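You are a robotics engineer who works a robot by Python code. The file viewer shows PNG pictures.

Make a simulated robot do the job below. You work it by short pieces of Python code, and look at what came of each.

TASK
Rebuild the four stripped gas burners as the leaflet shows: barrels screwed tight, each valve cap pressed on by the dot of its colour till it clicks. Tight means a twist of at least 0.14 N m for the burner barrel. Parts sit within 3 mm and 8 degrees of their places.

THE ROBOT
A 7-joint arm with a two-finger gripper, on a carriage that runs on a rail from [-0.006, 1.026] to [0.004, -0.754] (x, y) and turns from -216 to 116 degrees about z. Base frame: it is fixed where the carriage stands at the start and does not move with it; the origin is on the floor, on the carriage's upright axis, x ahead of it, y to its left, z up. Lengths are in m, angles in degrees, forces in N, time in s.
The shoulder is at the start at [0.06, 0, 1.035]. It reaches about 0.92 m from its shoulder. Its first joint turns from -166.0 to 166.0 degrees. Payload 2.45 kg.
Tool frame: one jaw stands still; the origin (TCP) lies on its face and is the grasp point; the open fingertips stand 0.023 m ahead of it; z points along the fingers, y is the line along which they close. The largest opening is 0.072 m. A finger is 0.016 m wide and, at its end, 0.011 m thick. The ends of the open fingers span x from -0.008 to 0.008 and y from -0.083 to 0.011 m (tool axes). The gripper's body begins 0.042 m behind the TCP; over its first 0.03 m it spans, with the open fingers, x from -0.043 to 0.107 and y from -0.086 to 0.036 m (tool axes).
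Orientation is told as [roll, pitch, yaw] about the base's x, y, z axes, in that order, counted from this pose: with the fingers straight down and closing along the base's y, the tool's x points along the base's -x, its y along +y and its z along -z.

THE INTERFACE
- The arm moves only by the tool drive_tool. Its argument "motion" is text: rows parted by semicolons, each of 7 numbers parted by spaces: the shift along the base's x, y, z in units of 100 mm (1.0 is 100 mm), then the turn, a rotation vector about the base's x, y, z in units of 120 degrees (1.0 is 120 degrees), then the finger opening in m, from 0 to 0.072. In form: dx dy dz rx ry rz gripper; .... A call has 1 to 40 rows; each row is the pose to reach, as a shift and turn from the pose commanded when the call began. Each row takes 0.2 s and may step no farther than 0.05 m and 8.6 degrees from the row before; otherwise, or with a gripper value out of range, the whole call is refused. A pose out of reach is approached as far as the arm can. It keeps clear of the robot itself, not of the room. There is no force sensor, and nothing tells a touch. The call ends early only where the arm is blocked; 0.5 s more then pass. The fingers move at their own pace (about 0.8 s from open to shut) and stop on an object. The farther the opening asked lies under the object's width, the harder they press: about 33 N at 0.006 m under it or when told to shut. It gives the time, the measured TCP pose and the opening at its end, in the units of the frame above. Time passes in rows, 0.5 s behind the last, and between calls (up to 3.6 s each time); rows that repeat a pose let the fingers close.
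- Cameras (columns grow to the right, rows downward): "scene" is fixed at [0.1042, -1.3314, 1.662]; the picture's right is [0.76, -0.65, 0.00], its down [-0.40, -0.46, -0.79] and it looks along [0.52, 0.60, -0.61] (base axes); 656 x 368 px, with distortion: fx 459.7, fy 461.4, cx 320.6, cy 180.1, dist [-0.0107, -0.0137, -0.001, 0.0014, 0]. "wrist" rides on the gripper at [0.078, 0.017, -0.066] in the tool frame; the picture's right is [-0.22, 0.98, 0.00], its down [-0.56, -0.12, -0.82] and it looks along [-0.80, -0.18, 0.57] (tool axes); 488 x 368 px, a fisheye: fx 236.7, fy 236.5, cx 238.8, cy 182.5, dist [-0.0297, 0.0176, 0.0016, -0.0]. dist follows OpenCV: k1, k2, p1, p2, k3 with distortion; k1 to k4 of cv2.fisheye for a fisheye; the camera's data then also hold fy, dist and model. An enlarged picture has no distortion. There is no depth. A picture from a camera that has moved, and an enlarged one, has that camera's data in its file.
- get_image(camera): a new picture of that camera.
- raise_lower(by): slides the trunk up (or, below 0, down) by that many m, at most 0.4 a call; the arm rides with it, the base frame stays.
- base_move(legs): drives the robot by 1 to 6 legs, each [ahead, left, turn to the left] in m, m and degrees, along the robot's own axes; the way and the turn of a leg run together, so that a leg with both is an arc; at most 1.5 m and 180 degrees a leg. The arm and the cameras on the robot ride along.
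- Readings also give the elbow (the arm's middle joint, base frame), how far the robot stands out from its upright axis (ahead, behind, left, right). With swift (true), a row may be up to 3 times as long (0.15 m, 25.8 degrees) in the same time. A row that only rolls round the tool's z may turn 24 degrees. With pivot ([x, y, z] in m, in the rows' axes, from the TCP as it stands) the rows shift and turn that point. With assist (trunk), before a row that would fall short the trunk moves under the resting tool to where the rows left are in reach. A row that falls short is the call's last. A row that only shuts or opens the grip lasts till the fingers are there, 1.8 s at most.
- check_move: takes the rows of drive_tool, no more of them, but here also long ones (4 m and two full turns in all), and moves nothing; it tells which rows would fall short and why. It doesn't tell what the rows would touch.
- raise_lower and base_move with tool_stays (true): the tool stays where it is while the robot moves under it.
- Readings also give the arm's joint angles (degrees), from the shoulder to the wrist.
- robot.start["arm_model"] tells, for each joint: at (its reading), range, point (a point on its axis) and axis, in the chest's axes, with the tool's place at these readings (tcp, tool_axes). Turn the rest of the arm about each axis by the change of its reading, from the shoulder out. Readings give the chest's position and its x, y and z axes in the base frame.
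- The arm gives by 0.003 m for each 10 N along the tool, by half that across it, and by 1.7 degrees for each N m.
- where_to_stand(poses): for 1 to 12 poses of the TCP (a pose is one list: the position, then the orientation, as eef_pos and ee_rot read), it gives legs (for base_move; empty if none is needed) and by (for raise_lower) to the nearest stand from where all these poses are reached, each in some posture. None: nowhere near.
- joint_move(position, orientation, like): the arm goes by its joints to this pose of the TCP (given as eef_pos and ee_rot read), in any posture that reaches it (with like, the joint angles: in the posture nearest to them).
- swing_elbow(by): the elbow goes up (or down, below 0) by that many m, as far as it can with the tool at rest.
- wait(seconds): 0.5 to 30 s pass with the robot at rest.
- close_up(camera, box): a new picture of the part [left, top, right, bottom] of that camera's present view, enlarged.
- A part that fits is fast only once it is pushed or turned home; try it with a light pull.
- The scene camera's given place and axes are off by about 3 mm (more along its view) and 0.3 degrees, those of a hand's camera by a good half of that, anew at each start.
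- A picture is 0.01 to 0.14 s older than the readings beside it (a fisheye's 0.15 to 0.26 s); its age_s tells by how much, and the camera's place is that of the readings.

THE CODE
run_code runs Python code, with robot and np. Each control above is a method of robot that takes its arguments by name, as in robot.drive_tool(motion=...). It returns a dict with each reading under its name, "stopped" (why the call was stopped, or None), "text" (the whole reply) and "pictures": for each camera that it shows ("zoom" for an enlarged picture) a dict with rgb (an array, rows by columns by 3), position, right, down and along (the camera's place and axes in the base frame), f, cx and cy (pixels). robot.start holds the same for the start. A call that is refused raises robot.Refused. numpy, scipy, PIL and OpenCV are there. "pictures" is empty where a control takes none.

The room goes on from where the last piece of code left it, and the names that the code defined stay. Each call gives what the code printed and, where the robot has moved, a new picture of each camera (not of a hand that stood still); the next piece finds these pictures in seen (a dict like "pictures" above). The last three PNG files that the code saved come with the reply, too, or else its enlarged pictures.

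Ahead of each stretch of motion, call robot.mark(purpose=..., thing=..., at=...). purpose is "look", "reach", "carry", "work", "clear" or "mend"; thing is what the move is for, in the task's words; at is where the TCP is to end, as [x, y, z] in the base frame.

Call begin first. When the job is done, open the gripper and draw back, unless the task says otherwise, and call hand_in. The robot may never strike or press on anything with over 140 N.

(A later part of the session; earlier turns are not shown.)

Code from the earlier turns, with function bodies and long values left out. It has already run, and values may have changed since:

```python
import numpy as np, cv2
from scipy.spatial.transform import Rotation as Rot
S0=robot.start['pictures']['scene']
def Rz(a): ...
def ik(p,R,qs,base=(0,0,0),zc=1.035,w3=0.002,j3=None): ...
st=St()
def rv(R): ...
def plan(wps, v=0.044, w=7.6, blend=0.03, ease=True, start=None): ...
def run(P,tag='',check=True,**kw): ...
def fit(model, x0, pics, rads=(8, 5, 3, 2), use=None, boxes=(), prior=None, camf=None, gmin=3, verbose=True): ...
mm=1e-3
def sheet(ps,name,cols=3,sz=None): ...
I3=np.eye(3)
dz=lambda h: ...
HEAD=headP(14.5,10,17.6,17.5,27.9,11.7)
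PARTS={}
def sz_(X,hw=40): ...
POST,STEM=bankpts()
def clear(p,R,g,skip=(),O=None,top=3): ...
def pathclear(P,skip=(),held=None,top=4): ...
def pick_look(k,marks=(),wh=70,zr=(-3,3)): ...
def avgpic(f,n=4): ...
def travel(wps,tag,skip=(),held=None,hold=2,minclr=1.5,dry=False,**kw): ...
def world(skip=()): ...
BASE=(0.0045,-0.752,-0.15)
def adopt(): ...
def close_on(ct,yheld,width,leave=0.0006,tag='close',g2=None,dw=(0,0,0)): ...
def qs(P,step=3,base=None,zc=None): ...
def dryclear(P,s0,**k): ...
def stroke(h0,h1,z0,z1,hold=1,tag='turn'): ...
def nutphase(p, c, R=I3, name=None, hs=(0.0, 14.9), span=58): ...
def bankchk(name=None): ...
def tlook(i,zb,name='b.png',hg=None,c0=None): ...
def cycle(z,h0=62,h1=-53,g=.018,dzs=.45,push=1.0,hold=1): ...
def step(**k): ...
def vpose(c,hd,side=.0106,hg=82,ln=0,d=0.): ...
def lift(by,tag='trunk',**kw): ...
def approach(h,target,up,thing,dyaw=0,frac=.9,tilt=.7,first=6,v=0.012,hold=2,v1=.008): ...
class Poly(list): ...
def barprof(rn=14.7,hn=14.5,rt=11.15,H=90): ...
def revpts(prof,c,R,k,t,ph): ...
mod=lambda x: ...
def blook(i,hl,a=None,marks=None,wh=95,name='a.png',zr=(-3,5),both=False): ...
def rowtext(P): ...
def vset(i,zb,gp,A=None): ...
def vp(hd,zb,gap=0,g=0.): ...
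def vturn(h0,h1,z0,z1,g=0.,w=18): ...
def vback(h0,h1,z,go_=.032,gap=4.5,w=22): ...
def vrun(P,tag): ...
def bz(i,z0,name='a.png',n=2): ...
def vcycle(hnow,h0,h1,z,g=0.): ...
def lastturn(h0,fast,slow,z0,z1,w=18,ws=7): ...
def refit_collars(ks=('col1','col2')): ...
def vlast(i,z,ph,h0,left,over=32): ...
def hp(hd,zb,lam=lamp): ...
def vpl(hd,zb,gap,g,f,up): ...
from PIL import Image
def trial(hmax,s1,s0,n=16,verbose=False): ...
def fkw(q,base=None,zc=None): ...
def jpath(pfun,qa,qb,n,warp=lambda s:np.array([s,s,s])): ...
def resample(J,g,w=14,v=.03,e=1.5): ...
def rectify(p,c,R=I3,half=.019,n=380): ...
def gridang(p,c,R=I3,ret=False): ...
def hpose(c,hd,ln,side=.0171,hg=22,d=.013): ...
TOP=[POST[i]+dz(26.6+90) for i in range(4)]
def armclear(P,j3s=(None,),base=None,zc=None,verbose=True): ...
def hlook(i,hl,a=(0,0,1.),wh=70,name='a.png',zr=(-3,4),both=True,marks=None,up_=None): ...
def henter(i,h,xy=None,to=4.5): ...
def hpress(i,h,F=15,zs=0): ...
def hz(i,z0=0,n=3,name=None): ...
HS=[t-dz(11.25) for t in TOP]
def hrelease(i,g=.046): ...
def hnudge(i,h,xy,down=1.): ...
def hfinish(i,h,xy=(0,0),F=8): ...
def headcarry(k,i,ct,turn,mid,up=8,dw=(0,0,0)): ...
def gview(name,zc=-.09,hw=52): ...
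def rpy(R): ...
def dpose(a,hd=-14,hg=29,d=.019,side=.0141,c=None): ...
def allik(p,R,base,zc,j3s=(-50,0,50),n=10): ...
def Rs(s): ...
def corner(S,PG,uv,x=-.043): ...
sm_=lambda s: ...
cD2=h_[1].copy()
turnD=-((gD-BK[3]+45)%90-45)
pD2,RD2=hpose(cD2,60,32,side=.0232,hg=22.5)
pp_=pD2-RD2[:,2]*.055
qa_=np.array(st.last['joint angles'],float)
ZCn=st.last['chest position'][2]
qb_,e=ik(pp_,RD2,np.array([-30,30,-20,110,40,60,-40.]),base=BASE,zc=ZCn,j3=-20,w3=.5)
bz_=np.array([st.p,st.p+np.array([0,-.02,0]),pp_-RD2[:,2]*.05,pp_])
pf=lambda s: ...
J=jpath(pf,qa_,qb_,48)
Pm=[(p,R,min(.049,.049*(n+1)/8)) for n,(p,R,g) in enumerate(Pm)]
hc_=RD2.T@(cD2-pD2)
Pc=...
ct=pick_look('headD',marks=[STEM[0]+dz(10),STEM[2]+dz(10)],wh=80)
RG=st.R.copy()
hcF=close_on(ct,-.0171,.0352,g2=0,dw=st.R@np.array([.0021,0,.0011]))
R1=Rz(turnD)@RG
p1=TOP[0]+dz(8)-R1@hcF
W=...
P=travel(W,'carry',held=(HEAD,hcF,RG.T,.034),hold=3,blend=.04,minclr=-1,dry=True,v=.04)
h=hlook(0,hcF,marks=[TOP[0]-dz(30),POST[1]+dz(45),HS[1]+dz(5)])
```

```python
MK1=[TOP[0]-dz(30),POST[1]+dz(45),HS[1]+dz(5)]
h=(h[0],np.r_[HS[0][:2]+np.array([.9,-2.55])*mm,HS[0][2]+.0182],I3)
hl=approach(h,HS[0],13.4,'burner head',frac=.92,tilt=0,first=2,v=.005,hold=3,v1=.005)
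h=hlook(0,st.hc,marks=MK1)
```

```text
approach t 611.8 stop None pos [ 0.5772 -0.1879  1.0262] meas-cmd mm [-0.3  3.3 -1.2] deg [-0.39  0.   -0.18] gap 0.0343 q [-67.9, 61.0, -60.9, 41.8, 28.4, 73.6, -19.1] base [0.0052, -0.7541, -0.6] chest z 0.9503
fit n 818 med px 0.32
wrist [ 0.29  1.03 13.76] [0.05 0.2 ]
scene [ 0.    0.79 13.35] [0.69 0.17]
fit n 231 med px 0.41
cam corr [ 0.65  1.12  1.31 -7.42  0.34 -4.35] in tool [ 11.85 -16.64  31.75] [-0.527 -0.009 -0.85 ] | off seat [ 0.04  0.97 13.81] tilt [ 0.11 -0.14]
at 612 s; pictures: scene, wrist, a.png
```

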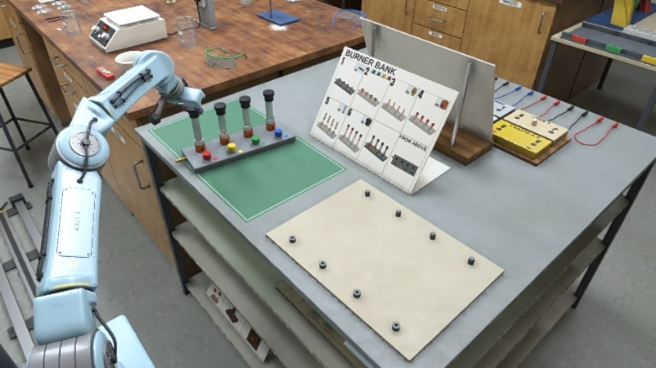

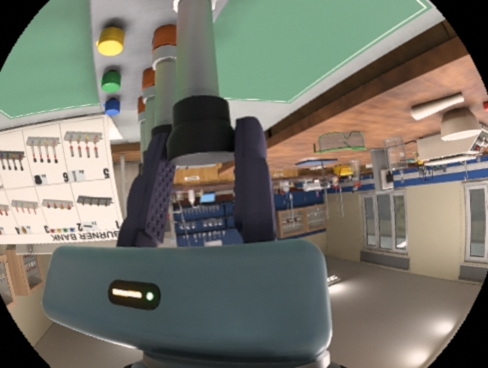

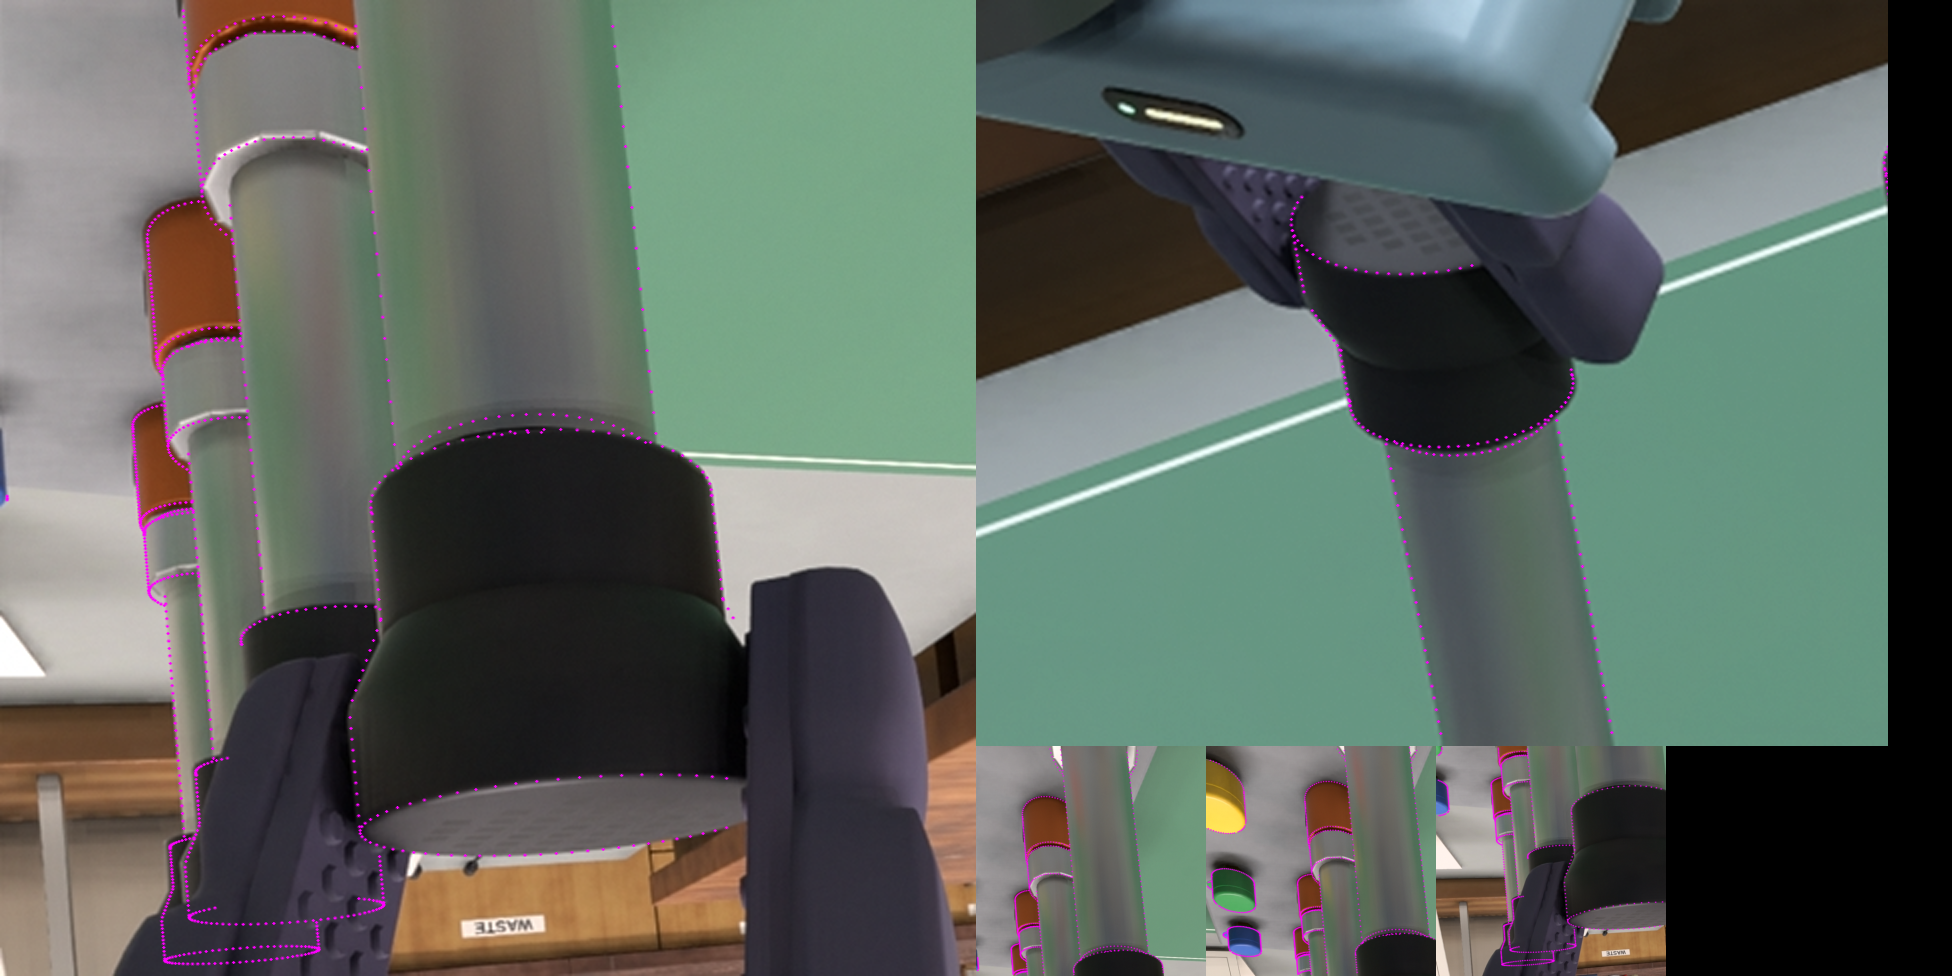

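```python
hnudge(0,h,(.05,.85),1.0)
h=hlook(0,st.hc,marks=MK1)
```

```text
centre t 612.6 stop None pos [ 0.5775 -0.1905  1.0262] meas-cmd mm [-0.7  0.5 -1.5] deg [-0.39  0.   -0.28] gap 0.0343 q [-68.0, 60.9, -60.8, 42.4, 28.5, 73.3, -19.2] base [0.0052, -0.7541, -0.6] chest z 0.9503
fit n 871 med px 0.35
wrist [-0.47 -0.04 12.98] [0.25 0.12]
scene [-0.24 -0.65 12.72] [0.7  0.19]
fit n 232 med px 0.45
cam corr [-0.47 -0.17  0.52 -7.32  3.21 -4.71] in tool [ 11.56 -16.77  32.08] [-0.527 -0.004 -0.85 ] | off seat [-0.17  0.01 12.89] tilt [0.14 0.12]
at 613 s; pictures: scene, wrist, a.png
```

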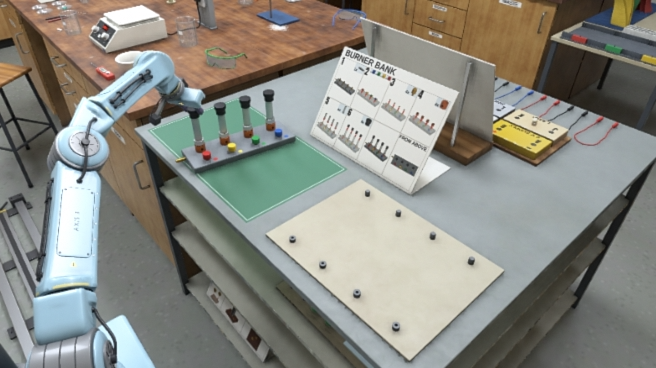

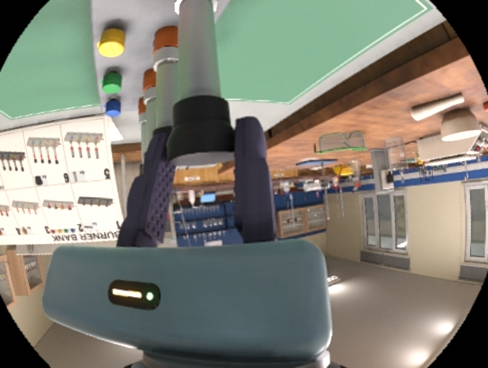

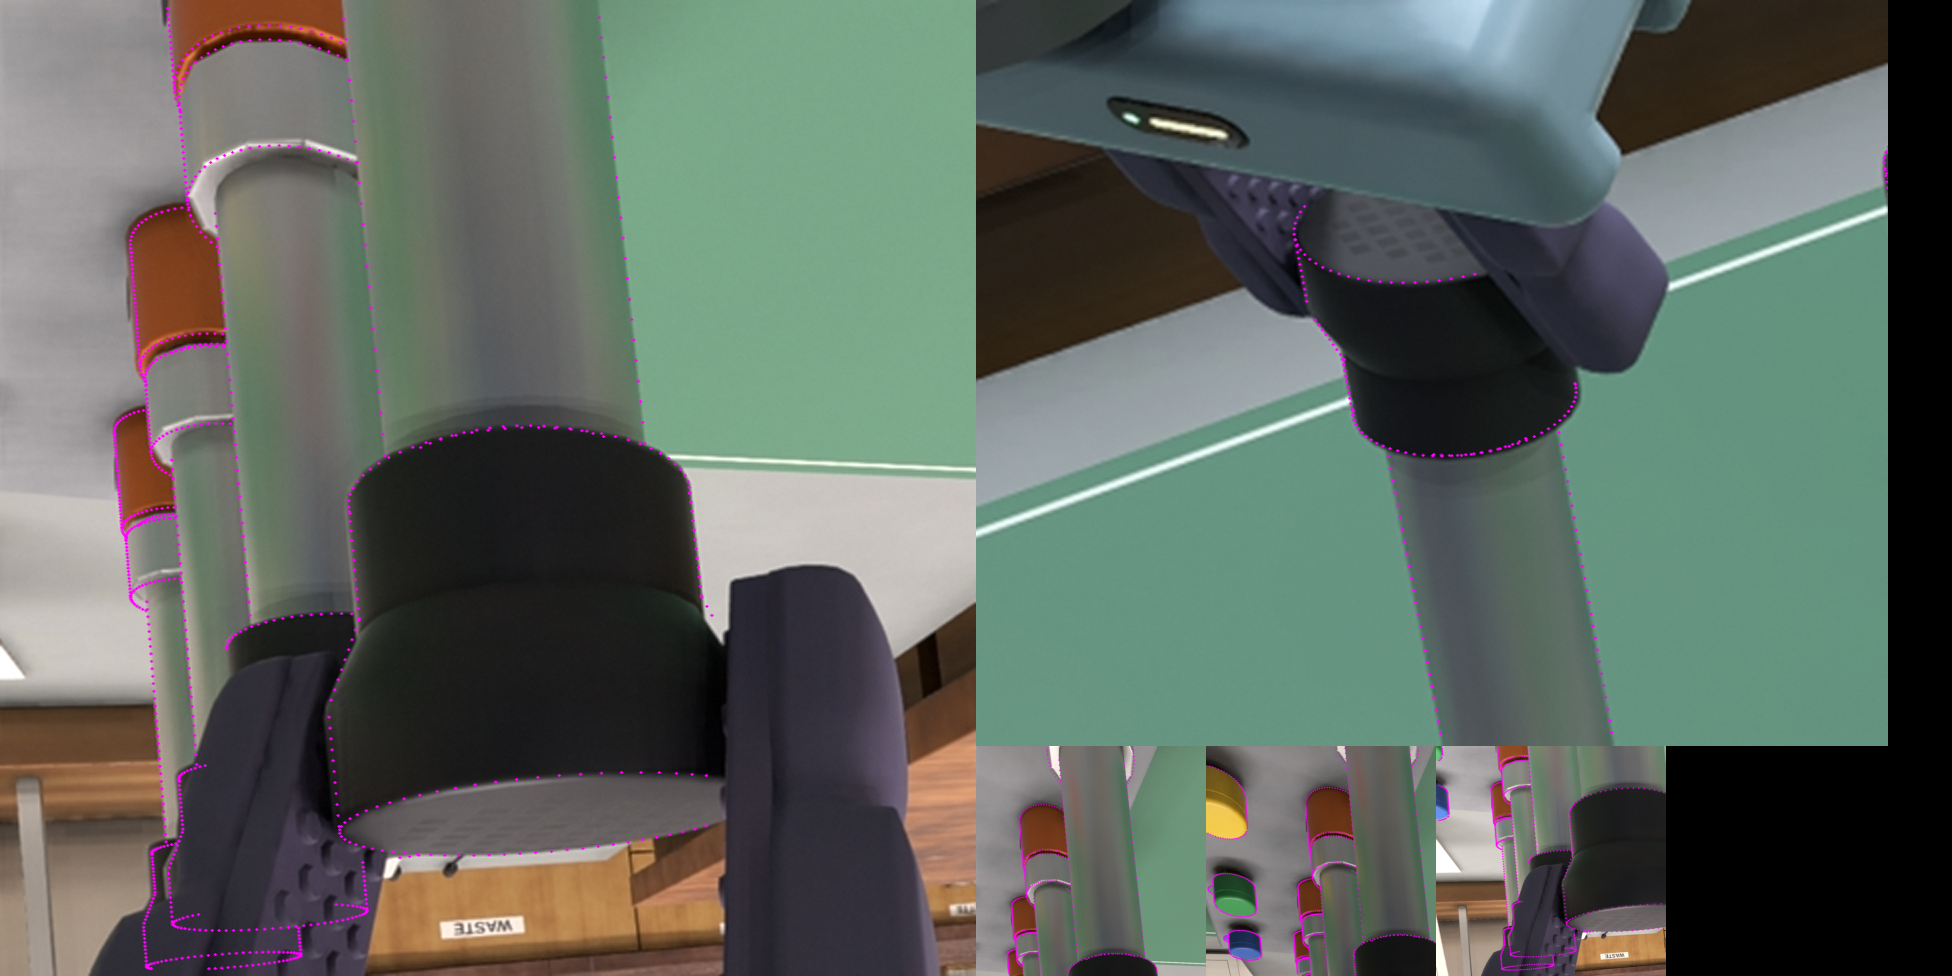

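```python
hl=henter(0,h,xy=(0,0),to=5.5);h=hlook(0,st.hc,marks=MK1,zr=(-3,7));z_=(h[1]-HS[0])[2]*1000
if z_<8.5: hpress(0,h,9);print(hz(0,0,name='b.png'))
else: print('NOT ENTERED')
```

```text
enter t 613.7 stop None pos [ 0.5782 -0.1897  1.0187] meas-cmd mm [ 0.5  1.4 -2.1] deg [-0.39  0.   -0.18] gap 0.0343 q [-68.4, 61.0, -60.5, 43.6, 29.0, 71.9, -19.3] base [0.0052, -0.7541, -0.6] chest z 0.9503
fit n 817 med px 0.33
wrist [0.31 0.17 6.23] [0.   0.11]
scene [ 0.23 -0.21  5.59] [0.64 0.22]
fit n 218 med px 0.32
cam corr [ 0.63  0.11  0.25 -6.35  0.08 -4.06] in tool [ 11.73 -16.69  31.85] [-0.527 -0.004 -0.85 ] | off seat [0.33 0.17 6.22] tilt [-0.05  0.05]
press t 615.0 stop None pos [ 0.5788 -0.1896  1.0128] meas-cmd mm [0.1 1.2 0.3] deg [-0.34 -0.09 -0.18] gap 0.0343 q [-68.7, 61.2, -60.3, 44.6, 29.4, 70.8, -19.2] base [0.0052, -0.7541, -0.6] chest z 0.9503
head 1 xy [ 0.39 -0.17] z -0.38 tilt [-0.   0.8]
-0.37888124760624564
at 615 s; pictures: scene, wrist, a.png, b.png
```

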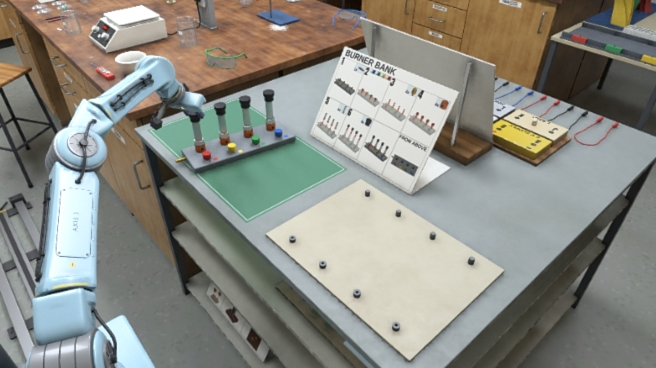

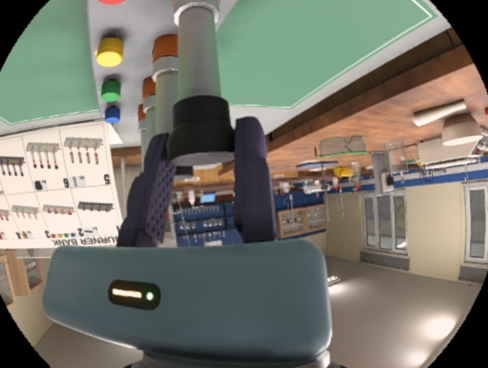

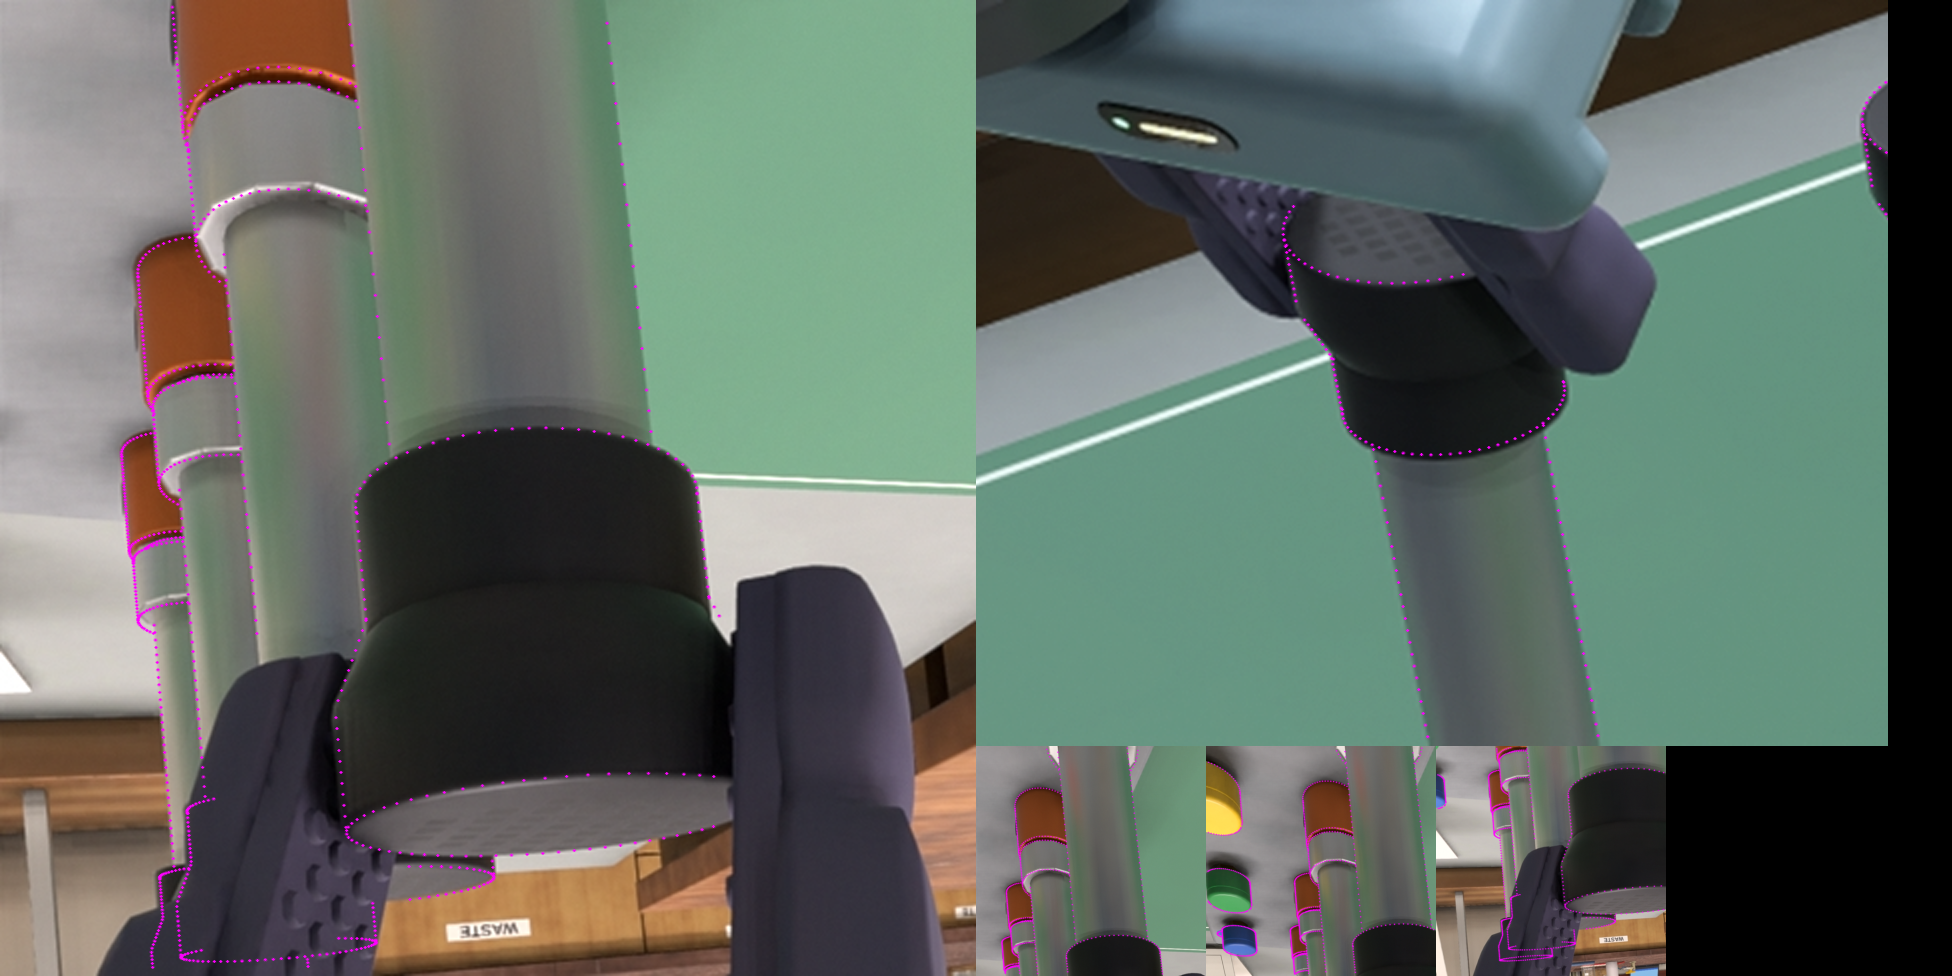

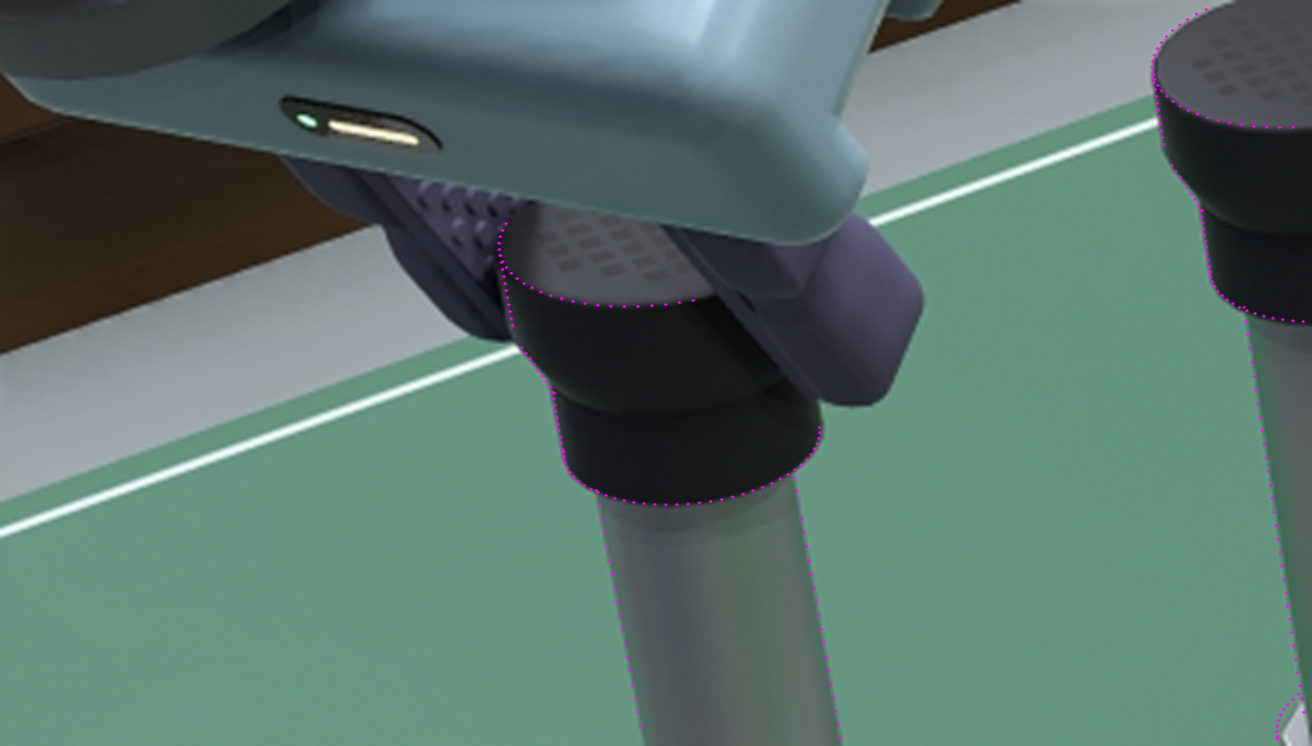

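```python
P0=hrelease(0);s_=P0[-1];pe_=np.array([.475,-.255,1.10])
W=[(s_[0]-s_[1][:,2]*.03+dz(12),s_[1],.05,.02),(pe_,s_[1],.06,.035)]
P=plan(W,start=s_,blend=.03);P+=[P[-1]];print(dryclear(P,s_));armclear(P)
robot.mark(purpose='clear',thing='burner head',at=pe_.tolist())
run(P0+P,'draw back');st.d=np.zeros(6)
for i in range(4):
    hz(i,0,n=4);S_=avgpic(lambda:sz_(HS[i]+dz(16),24),6);gridang(S_,HS[i]+dz(27.6));bz(i,26.6,name=None,n=3)
for k in('red','yellow','green','blue','col1','col2','col3','col4'):
    pr_,c_,R_=PARTS[k];S_=avgpic(lambda:sz_(c_+dz(8),26),3);WS=world(skip=(k,))
    mod=lambda x:[(pr_,c_+x[:3]*mm,Rot.from_rotvec([x[3]*mm,x[4]*mm,0]).as_matrix())]+WS
    x=fit(mod,np.zeros(5),[S_],(8,5,3,2),use=[0],prior=lambda x:x/np.array([.2,.2,5,10,10]),verbose=False)
    ref=min(list(STEM)+list(POST),key=lambda t:np.linalg.norm(t-c_));print(k,((c_+x[:3]*mm-ref)*1000).round(2),np.degrees(x[3:]*mm).round(1))
bankchk()
Sf_=avgpic(lambda:robot.close_up(camera='scene',box=[160,84,322,175])['pictures']['zoom'],5);Image.fromarray(cv2.resize(Sf_['rgb'],None,fx=2.5,fy=2.5,interpolation=cv2.INTER_CUBIC)).save('a.png')
a=robot.get_image(camera='scene')['pictures']['scene']['rgb'];sheet([np.asarray(S0['rgb']),a],'b.png',1)
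```

```text
[(3.7, 'F:head1', 0), (10.4, 'F:bar1', 0), (34.6, 'F:head2', 0), (42.3, 'F:bar2', 0), (44.1, 'B:head1', 0), (61.8, 'B:bar1', 0)]
j3 None axis-to-thing 119 ('head1', 0, array([ 0.228, -0.426,  1.134])) ikerr 0.0
draw back t 617.5 stop None pos [ 0.4729 -0.2532  1.099 ] meas-cmd mm [-2.1  1.8 -1. ] deg [-0.25  0.09  0.02] gap 0.0603 q [-89.1, 43.6, -68.3, 73.4, 24.7, 65.9, -23.8] base [0.0052, -0.7541, -0.6] chest z 0.9498
head 1 xy [ 0.66 -0.33] z -0.3 tilt [0.3 0.3]
grid 81.5 period 3.8 peak/median 182 off bank -0.4
barrel 1 xy [-0.05  0.02] z 26.58 phase 22.3
head 2 xy [-0.03 -0.03] z -0.26 tilt [ 0.2 -0. ]
grid 82.0 period 3.8 peak/median 113 off bank 0.1
barrel 2 xy [-0.04  0.02] z 26.51 phase 23.6
head 3 xy [ 0.51 -0.33] z -0.31 tilt [ 0.2 -0. ]
grid 82.0 period 3.7 peak/median 69 off bank 0.1
barrel 3 xy [-0.02  0.01] z 26.6 phase 22.5
head 4 xy [ 0.85 -0.61] z -0.44 tilt [ 0.4 -0.1]
grid 82.0 period 3.7 peak/median 49 off bank 0.1
barrel 4 xy [ 0.08 -0.05] z 26.77 phase 28.1
red [ 0.06 -0.02  6.02] [ 0.4 -0.3]
yellow [ 0.01 -0.01  5.95] [ 0.6 -0.3]
green [ 0.19 -0.12  5.96] [ 0.4 -0.1]
blue [ 0.23 -0.16  6.04] [ 0.3 -0.3]
col1 [0.67 0.34 0.13] [-1.   0.2]
col2 [ 0.61  0.21 -0.37] [-0.2  0.2]
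col3 [ 0.53 -0.32 -0.06] [-0.6  0.4]
col4 [ 0.64 -0.44  0.04] [-0.6  0.6]
bank shift mm / turn deg [ 0.04  0.02 -0.02]
at 618 s; pictures: scene, wrist, a.png, b.png
```

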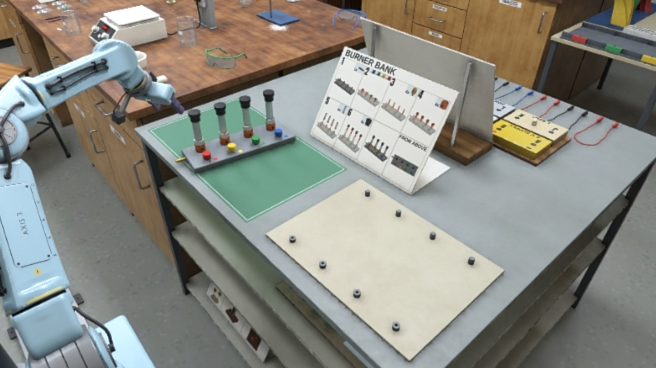

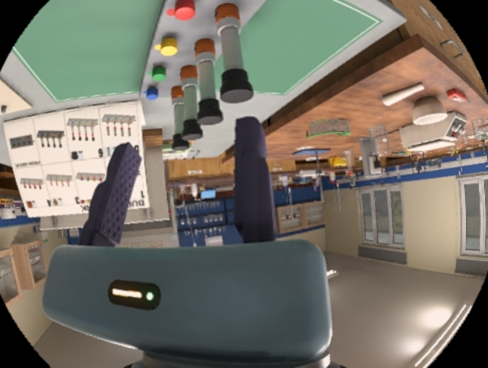

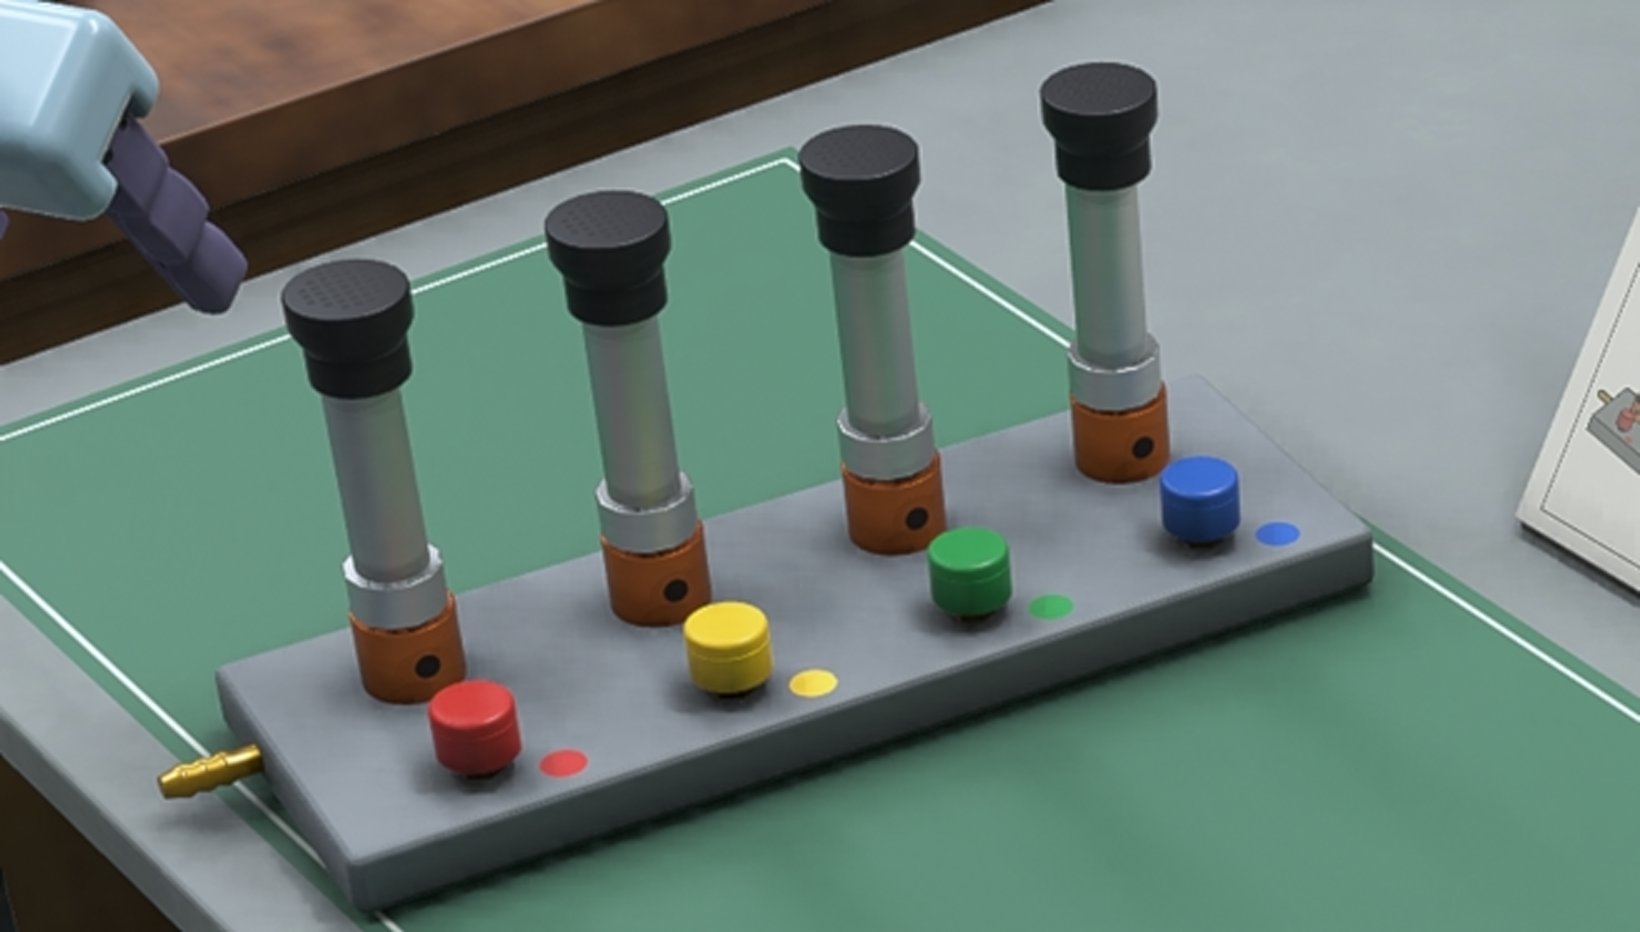

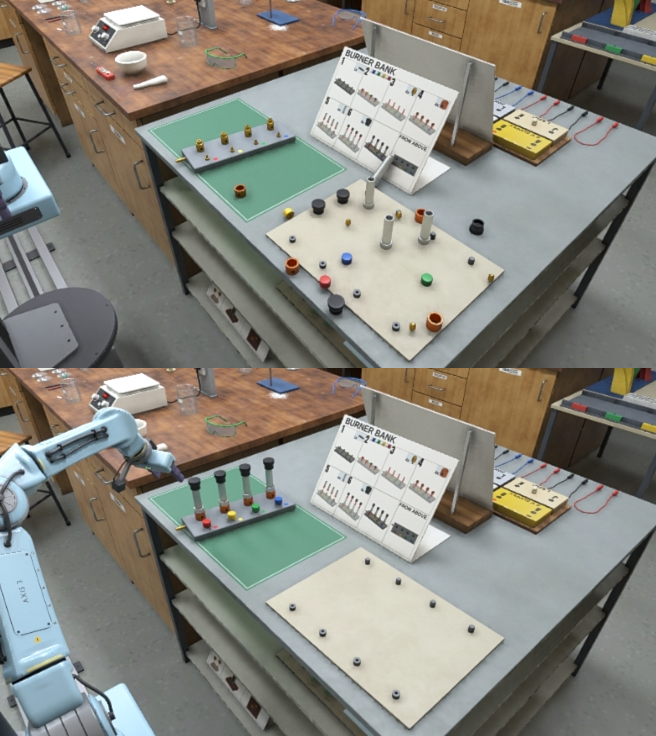

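Request:
hand_in()

```text
Handed in.
```

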